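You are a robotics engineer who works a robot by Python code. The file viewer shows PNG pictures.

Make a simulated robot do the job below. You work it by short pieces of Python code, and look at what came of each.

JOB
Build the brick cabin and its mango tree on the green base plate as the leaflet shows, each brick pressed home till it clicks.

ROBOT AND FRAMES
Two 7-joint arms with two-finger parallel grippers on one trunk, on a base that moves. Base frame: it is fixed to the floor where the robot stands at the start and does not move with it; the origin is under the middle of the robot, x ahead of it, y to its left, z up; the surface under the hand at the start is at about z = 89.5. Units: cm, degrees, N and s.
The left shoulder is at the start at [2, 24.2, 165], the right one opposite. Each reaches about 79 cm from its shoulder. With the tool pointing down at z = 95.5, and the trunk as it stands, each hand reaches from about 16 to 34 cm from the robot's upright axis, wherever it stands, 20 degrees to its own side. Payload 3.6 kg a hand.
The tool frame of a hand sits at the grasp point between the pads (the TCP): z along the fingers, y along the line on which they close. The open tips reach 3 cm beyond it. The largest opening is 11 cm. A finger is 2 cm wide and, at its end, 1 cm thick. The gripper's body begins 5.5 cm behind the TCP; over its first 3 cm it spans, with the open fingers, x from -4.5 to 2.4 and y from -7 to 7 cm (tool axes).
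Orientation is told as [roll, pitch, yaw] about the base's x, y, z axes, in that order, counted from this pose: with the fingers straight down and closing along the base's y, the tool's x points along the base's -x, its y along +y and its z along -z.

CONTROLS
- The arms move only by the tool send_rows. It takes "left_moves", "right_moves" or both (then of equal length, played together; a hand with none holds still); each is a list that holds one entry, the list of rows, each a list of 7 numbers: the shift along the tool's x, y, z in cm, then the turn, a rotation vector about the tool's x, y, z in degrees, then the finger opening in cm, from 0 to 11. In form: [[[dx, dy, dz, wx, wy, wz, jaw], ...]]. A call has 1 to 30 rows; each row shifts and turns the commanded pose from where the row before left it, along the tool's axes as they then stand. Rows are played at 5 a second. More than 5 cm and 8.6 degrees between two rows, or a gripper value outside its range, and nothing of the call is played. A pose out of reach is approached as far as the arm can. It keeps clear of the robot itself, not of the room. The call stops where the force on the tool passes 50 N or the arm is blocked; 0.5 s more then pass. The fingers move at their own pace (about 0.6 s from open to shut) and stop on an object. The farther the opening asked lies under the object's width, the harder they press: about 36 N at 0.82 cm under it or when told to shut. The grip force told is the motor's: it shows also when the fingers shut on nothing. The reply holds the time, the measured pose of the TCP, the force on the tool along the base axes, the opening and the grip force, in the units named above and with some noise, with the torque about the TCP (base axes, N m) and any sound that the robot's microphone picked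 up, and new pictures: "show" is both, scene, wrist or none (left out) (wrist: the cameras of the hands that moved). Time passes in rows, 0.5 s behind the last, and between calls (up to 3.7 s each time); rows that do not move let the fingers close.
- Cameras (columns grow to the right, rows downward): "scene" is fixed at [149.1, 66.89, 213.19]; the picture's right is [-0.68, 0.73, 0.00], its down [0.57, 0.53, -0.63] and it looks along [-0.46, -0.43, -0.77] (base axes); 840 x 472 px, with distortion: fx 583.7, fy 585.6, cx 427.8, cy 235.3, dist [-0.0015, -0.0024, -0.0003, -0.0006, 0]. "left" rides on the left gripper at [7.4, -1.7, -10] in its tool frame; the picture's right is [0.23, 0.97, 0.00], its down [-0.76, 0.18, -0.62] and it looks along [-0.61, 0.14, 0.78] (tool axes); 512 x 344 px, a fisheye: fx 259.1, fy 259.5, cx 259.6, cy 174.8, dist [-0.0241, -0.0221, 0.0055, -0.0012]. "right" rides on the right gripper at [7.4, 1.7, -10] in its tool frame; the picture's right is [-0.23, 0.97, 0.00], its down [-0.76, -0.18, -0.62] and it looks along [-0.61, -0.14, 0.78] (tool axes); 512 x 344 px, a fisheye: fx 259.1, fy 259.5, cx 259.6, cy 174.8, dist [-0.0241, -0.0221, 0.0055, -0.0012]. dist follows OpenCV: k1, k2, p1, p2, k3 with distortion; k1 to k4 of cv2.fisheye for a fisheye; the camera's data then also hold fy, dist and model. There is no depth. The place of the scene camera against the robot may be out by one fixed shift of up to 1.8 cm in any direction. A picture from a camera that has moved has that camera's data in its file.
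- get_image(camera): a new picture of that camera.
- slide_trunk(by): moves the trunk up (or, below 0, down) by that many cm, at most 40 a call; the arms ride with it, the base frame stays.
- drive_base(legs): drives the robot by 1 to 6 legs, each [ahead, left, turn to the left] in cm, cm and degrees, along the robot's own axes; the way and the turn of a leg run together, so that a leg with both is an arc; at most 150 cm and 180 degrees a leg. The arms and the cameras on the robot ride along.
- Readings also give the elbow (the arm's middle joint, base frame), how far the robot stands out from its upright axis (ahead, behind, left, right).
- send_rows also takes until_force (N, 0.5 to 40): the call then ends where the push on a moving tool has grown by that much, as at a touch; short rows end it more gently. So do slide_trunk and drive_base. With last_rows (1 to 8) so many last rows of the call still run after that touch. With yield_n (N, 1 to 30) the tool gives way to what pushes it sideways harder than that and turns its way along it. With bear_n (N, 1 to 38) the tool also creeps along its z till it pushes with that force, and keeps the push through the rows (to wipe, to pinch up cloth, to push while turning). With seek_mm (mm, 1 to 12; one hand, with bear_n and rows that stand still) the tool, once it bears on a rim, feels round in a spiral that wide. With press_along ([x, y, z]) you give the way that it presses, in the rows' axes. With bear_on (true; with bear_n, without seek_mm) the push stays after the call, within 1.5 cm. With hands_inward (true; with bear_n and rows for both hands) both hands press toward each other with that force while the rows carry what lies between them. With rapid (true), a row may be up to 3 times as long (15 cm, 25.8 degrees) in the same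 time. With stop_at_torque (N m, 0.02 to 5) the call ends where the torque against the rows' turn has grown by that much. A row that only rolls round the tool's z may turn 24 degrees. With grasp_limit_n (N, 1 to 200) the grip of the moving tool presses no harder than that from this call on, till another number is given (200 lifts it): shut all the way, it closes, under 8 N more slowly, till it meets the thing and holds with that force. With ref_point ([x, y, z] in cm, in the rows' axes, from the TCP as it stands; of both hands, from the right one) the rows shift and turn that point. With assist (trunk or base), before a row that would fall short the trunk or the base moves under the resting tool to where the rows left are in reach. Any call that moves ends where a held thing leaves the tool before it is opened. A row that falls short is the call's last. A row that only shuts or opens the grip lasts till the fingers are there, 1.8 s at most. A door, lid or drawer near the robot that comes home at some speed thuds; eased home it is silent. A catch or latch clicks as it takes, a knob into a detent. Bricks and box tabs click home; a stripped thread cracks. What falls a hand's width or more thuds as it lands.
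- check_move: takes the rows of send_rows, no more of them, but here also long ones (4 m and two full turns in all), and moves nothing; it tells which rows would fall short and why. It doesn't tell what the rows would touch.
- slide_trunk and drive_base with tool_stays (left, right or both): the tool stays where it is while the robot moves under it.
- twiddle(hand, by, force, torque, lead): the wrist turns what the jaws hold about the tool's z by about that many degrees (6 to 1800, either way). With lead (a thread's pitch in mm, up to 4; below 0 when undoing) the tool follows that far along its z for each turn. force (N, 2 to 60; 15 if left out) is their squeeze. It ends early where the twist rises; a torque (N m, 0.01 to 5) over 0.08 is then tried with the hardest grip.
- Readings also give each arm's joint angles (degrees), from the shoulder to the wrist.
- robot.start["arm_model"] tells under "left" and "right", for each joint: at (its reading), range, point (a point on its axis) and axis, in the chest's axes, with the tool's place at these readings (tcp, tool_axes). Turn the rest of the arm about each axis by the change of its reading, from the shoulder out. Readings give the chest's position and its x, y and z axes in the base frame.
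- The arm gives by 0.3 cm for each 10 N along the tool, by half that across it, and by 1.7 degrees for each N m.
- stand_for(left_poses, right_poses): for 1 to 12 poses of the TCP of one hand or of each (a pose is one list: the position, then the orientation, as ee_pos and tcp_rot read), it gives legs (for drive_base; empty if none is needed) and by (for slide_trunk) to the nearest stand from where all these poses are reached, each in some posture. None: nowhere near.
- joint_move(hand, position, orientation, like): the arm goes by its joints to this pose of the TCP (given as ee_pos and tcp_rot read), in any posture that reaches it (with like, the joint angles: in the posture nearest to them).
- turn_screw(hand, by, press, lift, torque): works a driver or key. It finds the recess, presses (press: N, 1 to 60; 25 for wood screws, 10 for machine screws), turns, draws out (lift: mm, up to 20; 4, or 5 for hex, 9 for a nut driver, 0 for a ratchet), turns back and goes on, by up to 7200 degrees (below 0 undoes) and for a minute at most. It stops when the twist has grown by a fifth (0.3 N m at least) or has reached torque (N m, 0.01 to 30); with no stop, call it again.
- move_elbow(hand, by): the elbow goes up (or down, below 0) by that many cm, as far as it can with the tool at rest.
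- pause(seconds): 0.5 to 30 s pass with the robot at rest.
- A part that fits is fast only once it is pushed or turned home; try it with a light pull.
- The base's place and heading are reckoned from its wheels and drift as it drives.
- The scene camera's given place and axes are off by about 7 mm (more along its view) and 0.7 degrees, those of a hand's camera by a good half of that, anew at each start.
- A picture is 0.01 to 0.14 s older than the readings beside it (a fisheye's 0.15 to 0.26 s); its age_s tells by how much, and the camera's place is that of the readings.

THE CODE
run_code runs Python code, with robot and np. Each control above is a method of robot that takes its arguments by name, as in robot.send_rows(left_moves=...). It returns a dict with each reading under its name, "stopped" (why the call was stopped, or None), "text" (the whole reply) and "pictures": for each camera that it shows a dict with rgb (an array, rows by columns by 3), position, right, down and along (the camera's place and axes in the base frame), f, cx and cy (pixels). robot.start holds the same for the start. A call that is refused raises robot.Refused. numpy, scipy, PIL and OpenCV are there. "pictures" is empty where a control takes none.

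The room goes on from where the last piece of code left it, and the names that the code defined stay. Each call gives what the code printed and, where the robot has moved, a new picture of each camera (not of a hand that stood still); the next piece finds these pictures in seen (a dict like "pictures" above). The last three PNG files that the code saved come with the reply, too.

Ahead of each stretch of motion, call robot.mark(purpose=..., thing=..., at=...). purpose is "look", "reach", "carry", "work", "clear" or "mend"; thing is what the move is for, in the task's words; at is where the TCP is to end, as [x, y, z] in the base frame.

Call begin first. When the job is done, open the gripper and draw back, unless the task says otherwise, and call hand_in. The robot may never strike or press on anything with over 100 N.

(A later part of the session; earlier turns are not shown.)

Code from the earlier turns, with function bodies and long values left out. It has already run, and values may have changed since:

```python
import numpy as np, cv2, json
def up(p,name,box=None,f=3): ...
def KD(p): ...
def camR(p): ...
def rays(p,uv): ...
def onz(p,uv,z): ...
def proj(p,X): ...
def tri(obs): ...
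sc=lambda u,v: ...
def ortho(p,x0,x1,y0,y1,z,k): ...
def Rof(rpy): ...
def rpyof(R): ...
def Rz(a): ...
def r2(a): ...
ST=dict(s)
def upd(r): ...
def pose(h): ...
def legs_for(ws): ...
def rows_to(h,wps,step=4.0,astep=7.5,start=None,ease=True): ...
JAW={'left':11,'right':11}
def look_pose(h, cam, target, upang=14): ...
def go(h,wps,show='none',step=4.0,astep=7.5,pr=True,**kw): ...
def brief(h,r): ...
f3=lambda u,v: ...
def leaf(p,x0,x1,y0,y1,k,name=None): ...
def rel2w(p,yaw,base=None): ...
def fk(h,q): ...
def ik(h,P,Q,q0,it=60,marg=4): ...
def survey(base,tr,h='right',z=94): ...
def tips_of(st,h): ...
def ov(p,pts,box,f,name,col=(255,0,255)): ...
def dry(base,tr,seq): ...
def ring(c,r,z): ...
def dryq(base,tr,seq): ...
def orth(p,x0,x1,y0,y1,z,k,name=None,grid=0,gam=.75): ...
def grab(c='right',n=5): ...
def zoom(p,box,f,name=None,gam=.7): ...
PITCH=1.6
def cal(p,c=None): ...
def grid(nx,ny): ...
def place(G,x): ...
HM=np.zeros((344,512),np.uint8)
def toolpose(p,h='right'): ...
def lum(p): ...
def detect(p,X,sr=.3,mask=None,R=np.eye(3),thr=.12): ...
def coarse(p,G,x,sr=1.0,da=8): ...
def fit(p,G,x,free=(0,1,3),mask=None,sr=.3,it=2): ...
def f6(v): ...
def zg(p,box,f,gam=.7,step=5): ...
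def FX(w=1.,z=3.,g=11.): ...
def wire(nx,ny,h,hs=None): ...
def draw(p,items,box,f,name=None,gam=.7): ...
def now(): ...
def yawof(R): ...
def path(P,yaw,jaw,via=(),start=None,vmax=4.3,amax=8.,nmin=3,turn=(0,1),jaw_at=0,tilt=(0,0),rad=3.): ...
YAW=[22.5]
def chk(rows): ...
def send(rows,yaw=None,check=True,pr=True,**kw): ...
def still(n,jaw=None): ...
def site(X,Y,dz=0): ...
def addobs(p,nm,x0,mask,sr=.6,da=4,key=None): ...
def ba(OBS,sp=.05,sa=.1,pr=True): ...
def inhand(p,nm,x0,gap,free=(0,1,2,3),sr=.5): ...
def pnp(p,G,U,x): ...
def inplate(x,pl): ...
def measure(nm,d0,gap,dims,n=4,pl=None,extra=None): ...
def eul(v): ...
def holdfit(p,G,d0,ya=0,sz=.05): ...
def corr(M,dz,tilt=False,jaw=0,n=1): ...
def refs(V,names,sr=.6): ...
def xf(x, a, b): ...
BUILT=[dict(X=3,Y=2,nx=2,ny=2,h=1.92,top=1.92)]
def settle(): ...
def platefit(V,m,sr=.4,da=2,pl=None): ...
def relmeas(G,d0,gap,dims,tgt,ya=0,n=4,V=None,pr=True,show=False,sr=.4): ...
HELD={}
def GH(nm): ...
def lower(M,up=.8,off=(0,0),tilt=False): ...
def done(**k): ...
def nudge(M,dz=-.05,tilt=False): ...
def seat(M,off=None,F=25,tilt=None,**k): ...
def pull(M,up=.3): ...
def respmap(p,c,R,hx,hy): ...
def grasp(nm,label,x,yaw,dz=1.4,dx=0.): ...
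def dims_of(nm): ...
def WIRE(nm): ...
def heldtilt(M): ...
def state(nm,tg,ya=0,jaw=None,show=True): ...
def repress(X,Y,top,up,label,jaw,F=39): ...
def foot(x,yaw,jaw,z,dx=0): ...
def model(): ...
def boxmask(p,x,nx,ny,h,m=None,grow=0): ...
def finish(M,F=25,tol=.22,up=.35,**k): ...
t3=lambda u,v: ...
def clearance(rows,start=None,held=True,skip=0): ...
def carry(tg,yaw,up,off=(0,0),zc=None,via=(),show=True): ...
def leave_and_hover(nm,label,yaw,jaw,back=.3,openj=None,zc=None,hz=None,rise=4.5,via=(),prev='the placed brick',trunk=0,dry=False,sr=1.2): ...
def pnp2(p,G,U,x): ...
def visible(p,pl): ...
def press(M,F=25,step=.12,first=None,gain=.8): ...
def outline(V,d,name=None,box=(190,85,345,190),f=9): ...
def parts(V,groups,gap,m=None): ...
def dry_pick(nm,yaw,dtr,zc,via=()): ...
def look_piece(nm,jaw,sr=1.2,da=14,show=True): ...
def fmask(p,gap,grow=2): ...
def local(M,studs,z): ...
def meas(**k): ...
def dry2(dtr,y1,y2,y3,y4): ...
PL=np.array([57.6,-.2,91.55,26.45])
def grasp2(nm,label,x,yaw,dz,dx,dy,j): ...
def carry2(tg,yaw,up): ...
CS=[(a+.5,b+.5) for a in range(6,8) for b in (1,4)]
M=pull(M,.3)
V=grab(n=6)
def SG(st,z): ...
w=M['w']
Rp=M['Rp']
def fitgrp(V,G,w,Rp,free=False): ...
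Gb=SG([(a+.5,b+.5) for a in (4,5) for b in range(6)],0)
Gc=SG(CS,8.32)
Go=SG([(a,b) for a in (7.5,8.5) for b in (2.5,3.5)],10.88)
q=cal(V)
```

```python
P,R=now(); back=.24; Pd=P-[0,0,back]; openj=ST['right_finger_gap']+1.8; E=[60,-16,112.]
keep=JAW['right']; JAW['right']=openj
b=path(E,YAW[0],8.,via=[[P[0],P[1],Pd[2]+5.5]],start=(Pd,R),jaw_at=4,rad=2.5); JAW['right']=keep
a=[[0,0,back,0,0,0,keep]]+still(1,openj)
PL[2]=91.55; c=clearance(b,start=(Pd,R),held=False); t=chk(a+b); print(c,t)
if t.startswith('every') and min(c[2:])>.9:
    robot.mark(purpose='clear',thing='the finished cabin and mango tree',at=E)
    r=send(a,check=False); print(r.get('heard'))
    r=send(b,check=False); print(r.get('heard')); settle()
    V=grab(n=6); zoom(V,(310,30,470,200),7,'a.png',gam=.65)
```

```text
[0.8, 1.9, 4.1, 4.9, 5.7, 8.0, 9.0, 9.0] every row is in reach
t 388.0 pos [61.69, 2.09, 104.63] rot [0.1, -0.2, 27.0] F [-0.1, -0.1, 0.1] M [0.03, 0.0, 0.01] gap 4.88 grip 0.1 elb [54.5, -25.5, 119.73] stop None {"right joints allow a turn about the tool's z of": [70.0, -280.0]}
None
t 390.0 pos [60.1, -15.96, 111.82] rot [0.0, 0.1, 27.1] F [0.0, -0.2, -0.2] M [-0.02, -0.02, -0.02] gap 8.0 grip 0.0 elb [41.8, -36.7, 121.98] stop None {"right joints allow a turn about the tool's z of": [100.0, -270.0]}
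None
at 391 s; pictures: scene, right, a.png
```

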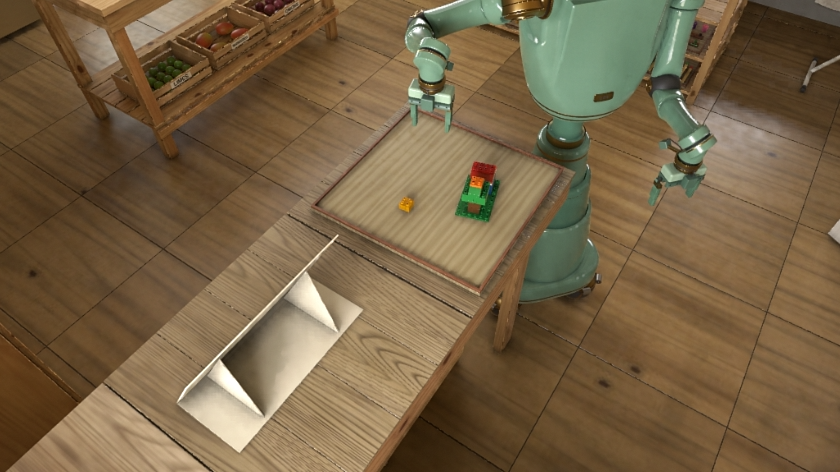

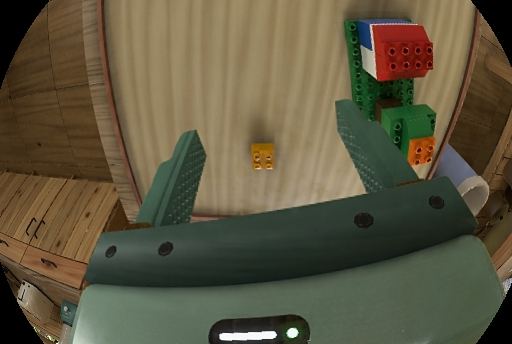

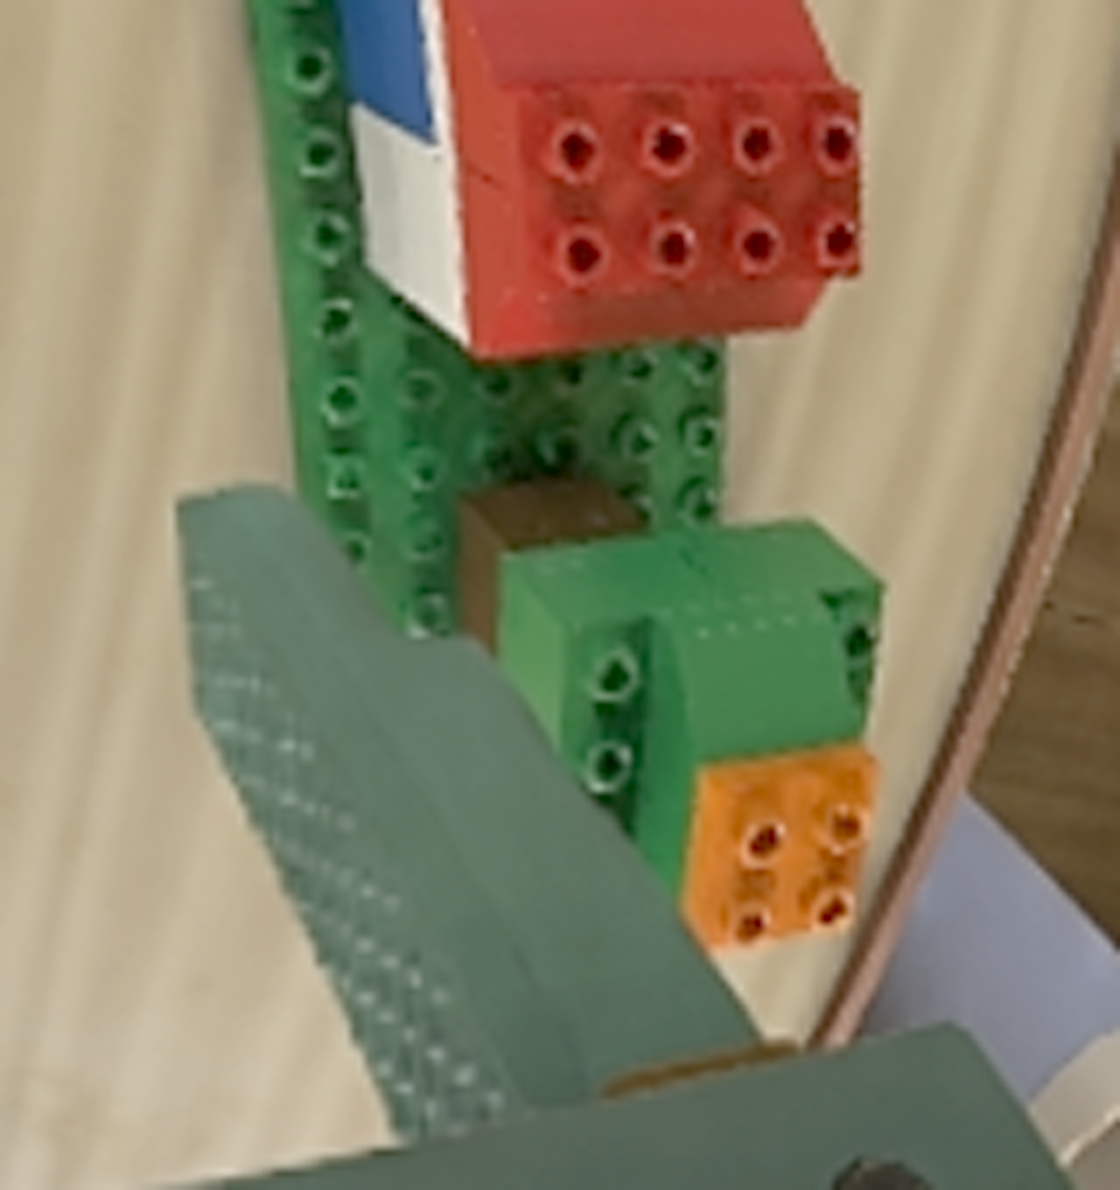

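```python
import os,glob
print([(f,os.path.getsize(f)) for f in sorted(glob.glob('*.png'),key=os.path.getmtime)], os.getcwd())
for b in BUILT: print(b)
V=grab(n=8)
Gb=SG([(a+.5,.5) for a in range(0,7)]+[(a+.5,b+.5) for a in (4,5,6) for b in (1,)]+[(a+.5,5.5) for a in (4,5,6)],0)
Gr=SG([(a,b+.5) for a in (1.5,2.5) for b in range(1,5)],7.04)
Gc=SG([(6.5,1.5),(7.5,1.5)],8.32)
G=np.r_[Gb,Gr,Gc,Go]
y,I,U,e=fit(V,G,PL,(0,1,2,3),HM,.45,4); w,e=pnp2(V,G[I],U,y); Rp=eul(w[3:]); print(w,len(I),e)
q=cal(V); res=U-proj(q,G[I]@Rp.T+w[:3])
for z in np.unique(G[:,2]): 
    k=G[I][:,2]==z; print(z,k.sum(),res[k].mean(0).round(2) if k.any() else None)
draw(V,[(G@Rp.T+w[:3],(255,255,0))],(325,5,455,175),7,'a.png',gam=.65);
S=robot.get_image(camera='scene')['pictures']['scene']; zoom(S,(440,150,515,230),12,'b.png',gam=.7);
```

```text
[('c.png', 913619), ('b.png', 550604), ('a.png', 792999)] /workdir/runs/start0
{'X': 3, 'Y': 2, 'nx': 2, 'ny': 2, 'h': 1.92, 'top': 1.92}
{'X': 1, 'Y': 2, 'nx': 2, 'ny': 2, 'h': 1.92, 'top': 1.92}
{'X': 2, 'Y': 4, 'nx': 4, 'ny': 2, 'h': 1.92, 'top': 1.92}
{'X': 3, 'Y': 2, 'nx': 2, 'ny': 2, 'h': 1.92, 'top': 3.84}
{'X': 3, 'Y': 4, 'nx': 2, 'ny': 2, 'h': 1.92, 'top': 3.84}
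{'X': 1, 'Y': 3, 'nx': 2, 'ny': 4, 'h': 1.92, 'top': 3.84}
{'X': 2, 'Y': 3, 'nx': 4, 'ny': 4, 'h': 0.64, 'top': 4.48}
{'X': 3, 'Y': 3, 'nx': 2, 'ny': 4, 'h': 1.92, 'top': 6.4, 'bare': 3}
{'X': 1, 'Y': 3, 'nx': 2, 'ny': 4, 'h': 1.92, 'top': 6.4, 'bare': 0}
{'X': 2, 'Y': 3, 'nx': 2, 'ny': 4, 'h': 0.64, 'top': 7.04}
{'X': 8, 'Y': 3, 'nx': 2, 'ny': 2, 'h': 1.92, 'top': 1.92}
{'X': 8, 'Y': 3, 'nx': 2, 'ny': 2, 'h': 1.92, 'top': 3.84}
{'X': 8, 'Y': 3, 'nx': 2, 'ny': 2, 'h': 1.92, 'top': 5.76}
{'X': 8, 'Y': 3, 'nx': 4, 'ny': 4, 'h': 0.64, 'top': 6.4}
{'X': 8, 'Y': 4, 'nx': 4, 'ny': 2, 'h': 1.92, 'top': 8.32}
{'X': 8, 'Y': 2, 'nx': 4, 'ny': 2, 'h': 1.92, 'top': 8.32}
{'X': 7, 'Y': 3, 'nx': 2, 'ny': 2, 'h': 1.92, 'top': 10.24, 'bare': 6}
{'X': 9, 'Y': 3, 'nx': 2, 'ny': 2, 'h': 1.92, 'top': 10.24, 'bare': 9}
{'X': 8, 'Y': 3, 'nx': 2, 'ny': 2, 'h': 0.64, 'top': 10.88}
[57.32 -0.26 91.54 -0.09  0.2  27.4 ] 25 0.23772099880750616
0.0 11 [-0.05 -0.01]
7.04 8 [0.09 0.13]
8.32 2 [-0.04 -0.32]
10.88 4 [-0.01 -0.08]
at 391 s; pictures: a.png, b.png
```

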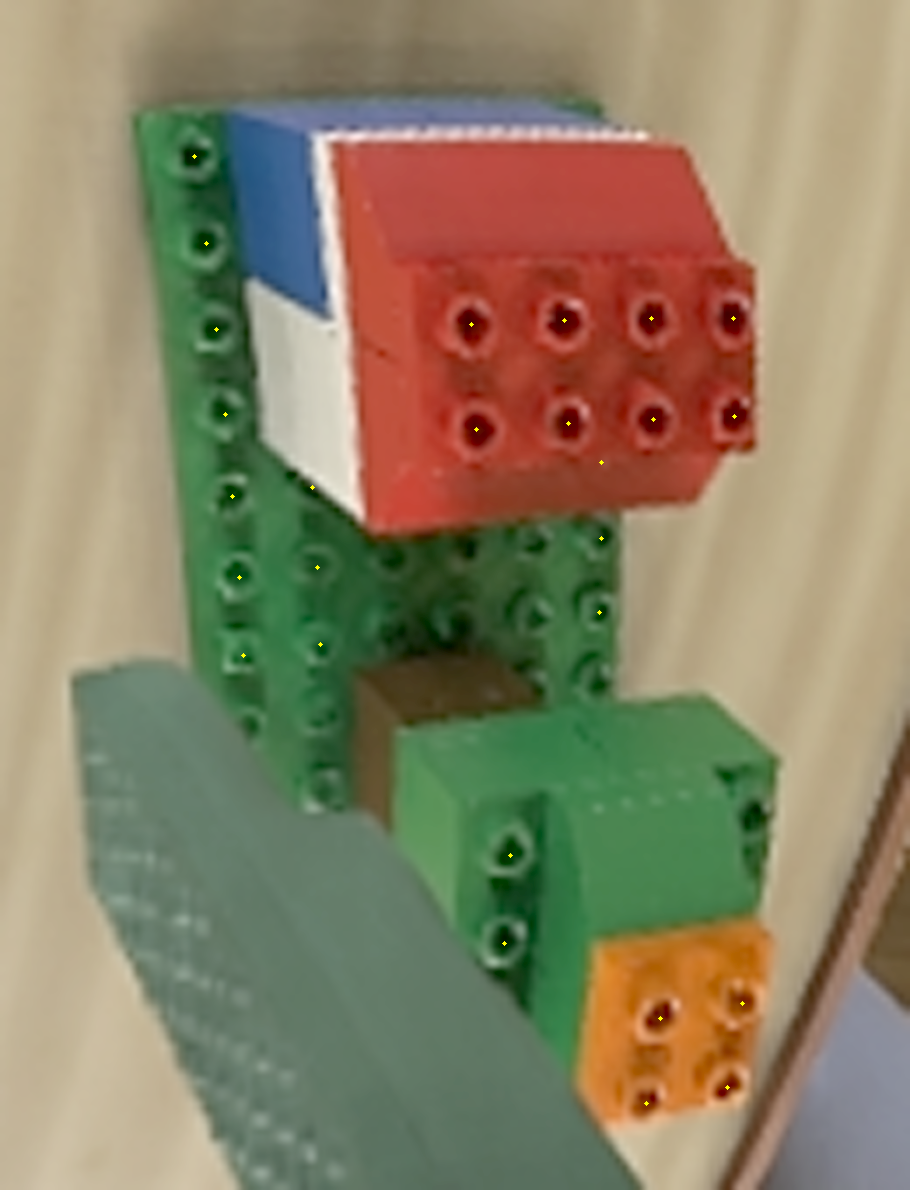

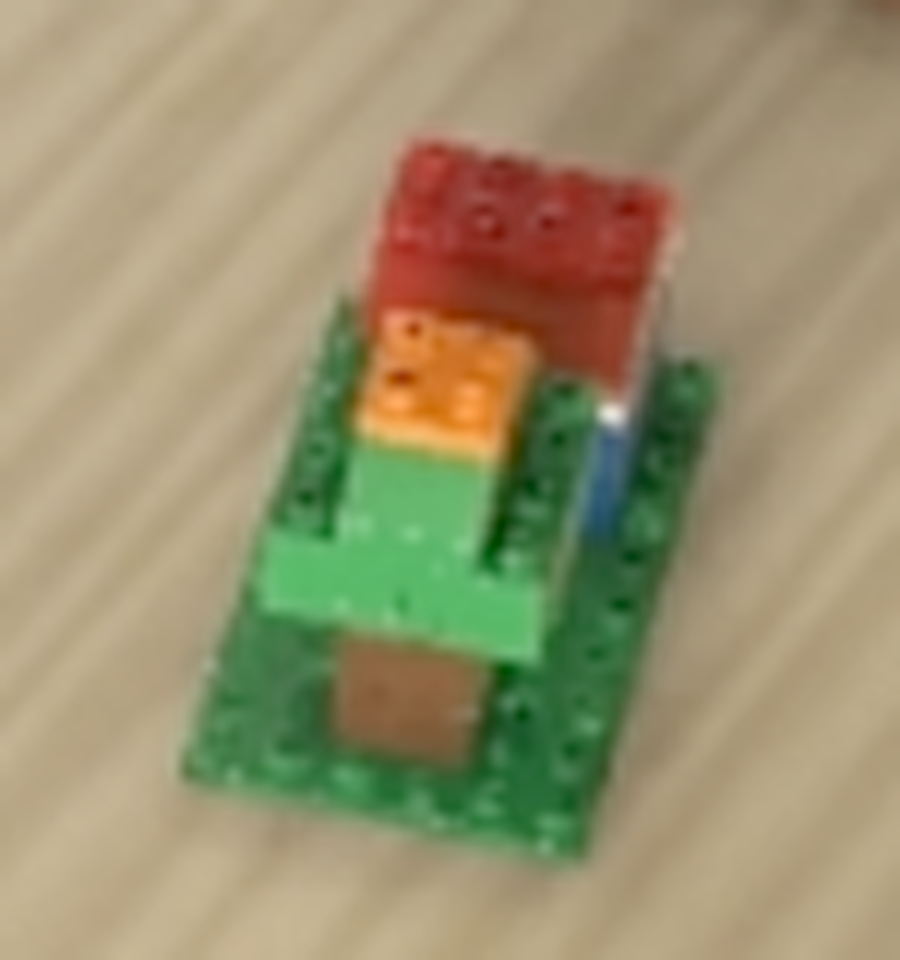

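Request:
hand_in()

```text
Handed in.
```

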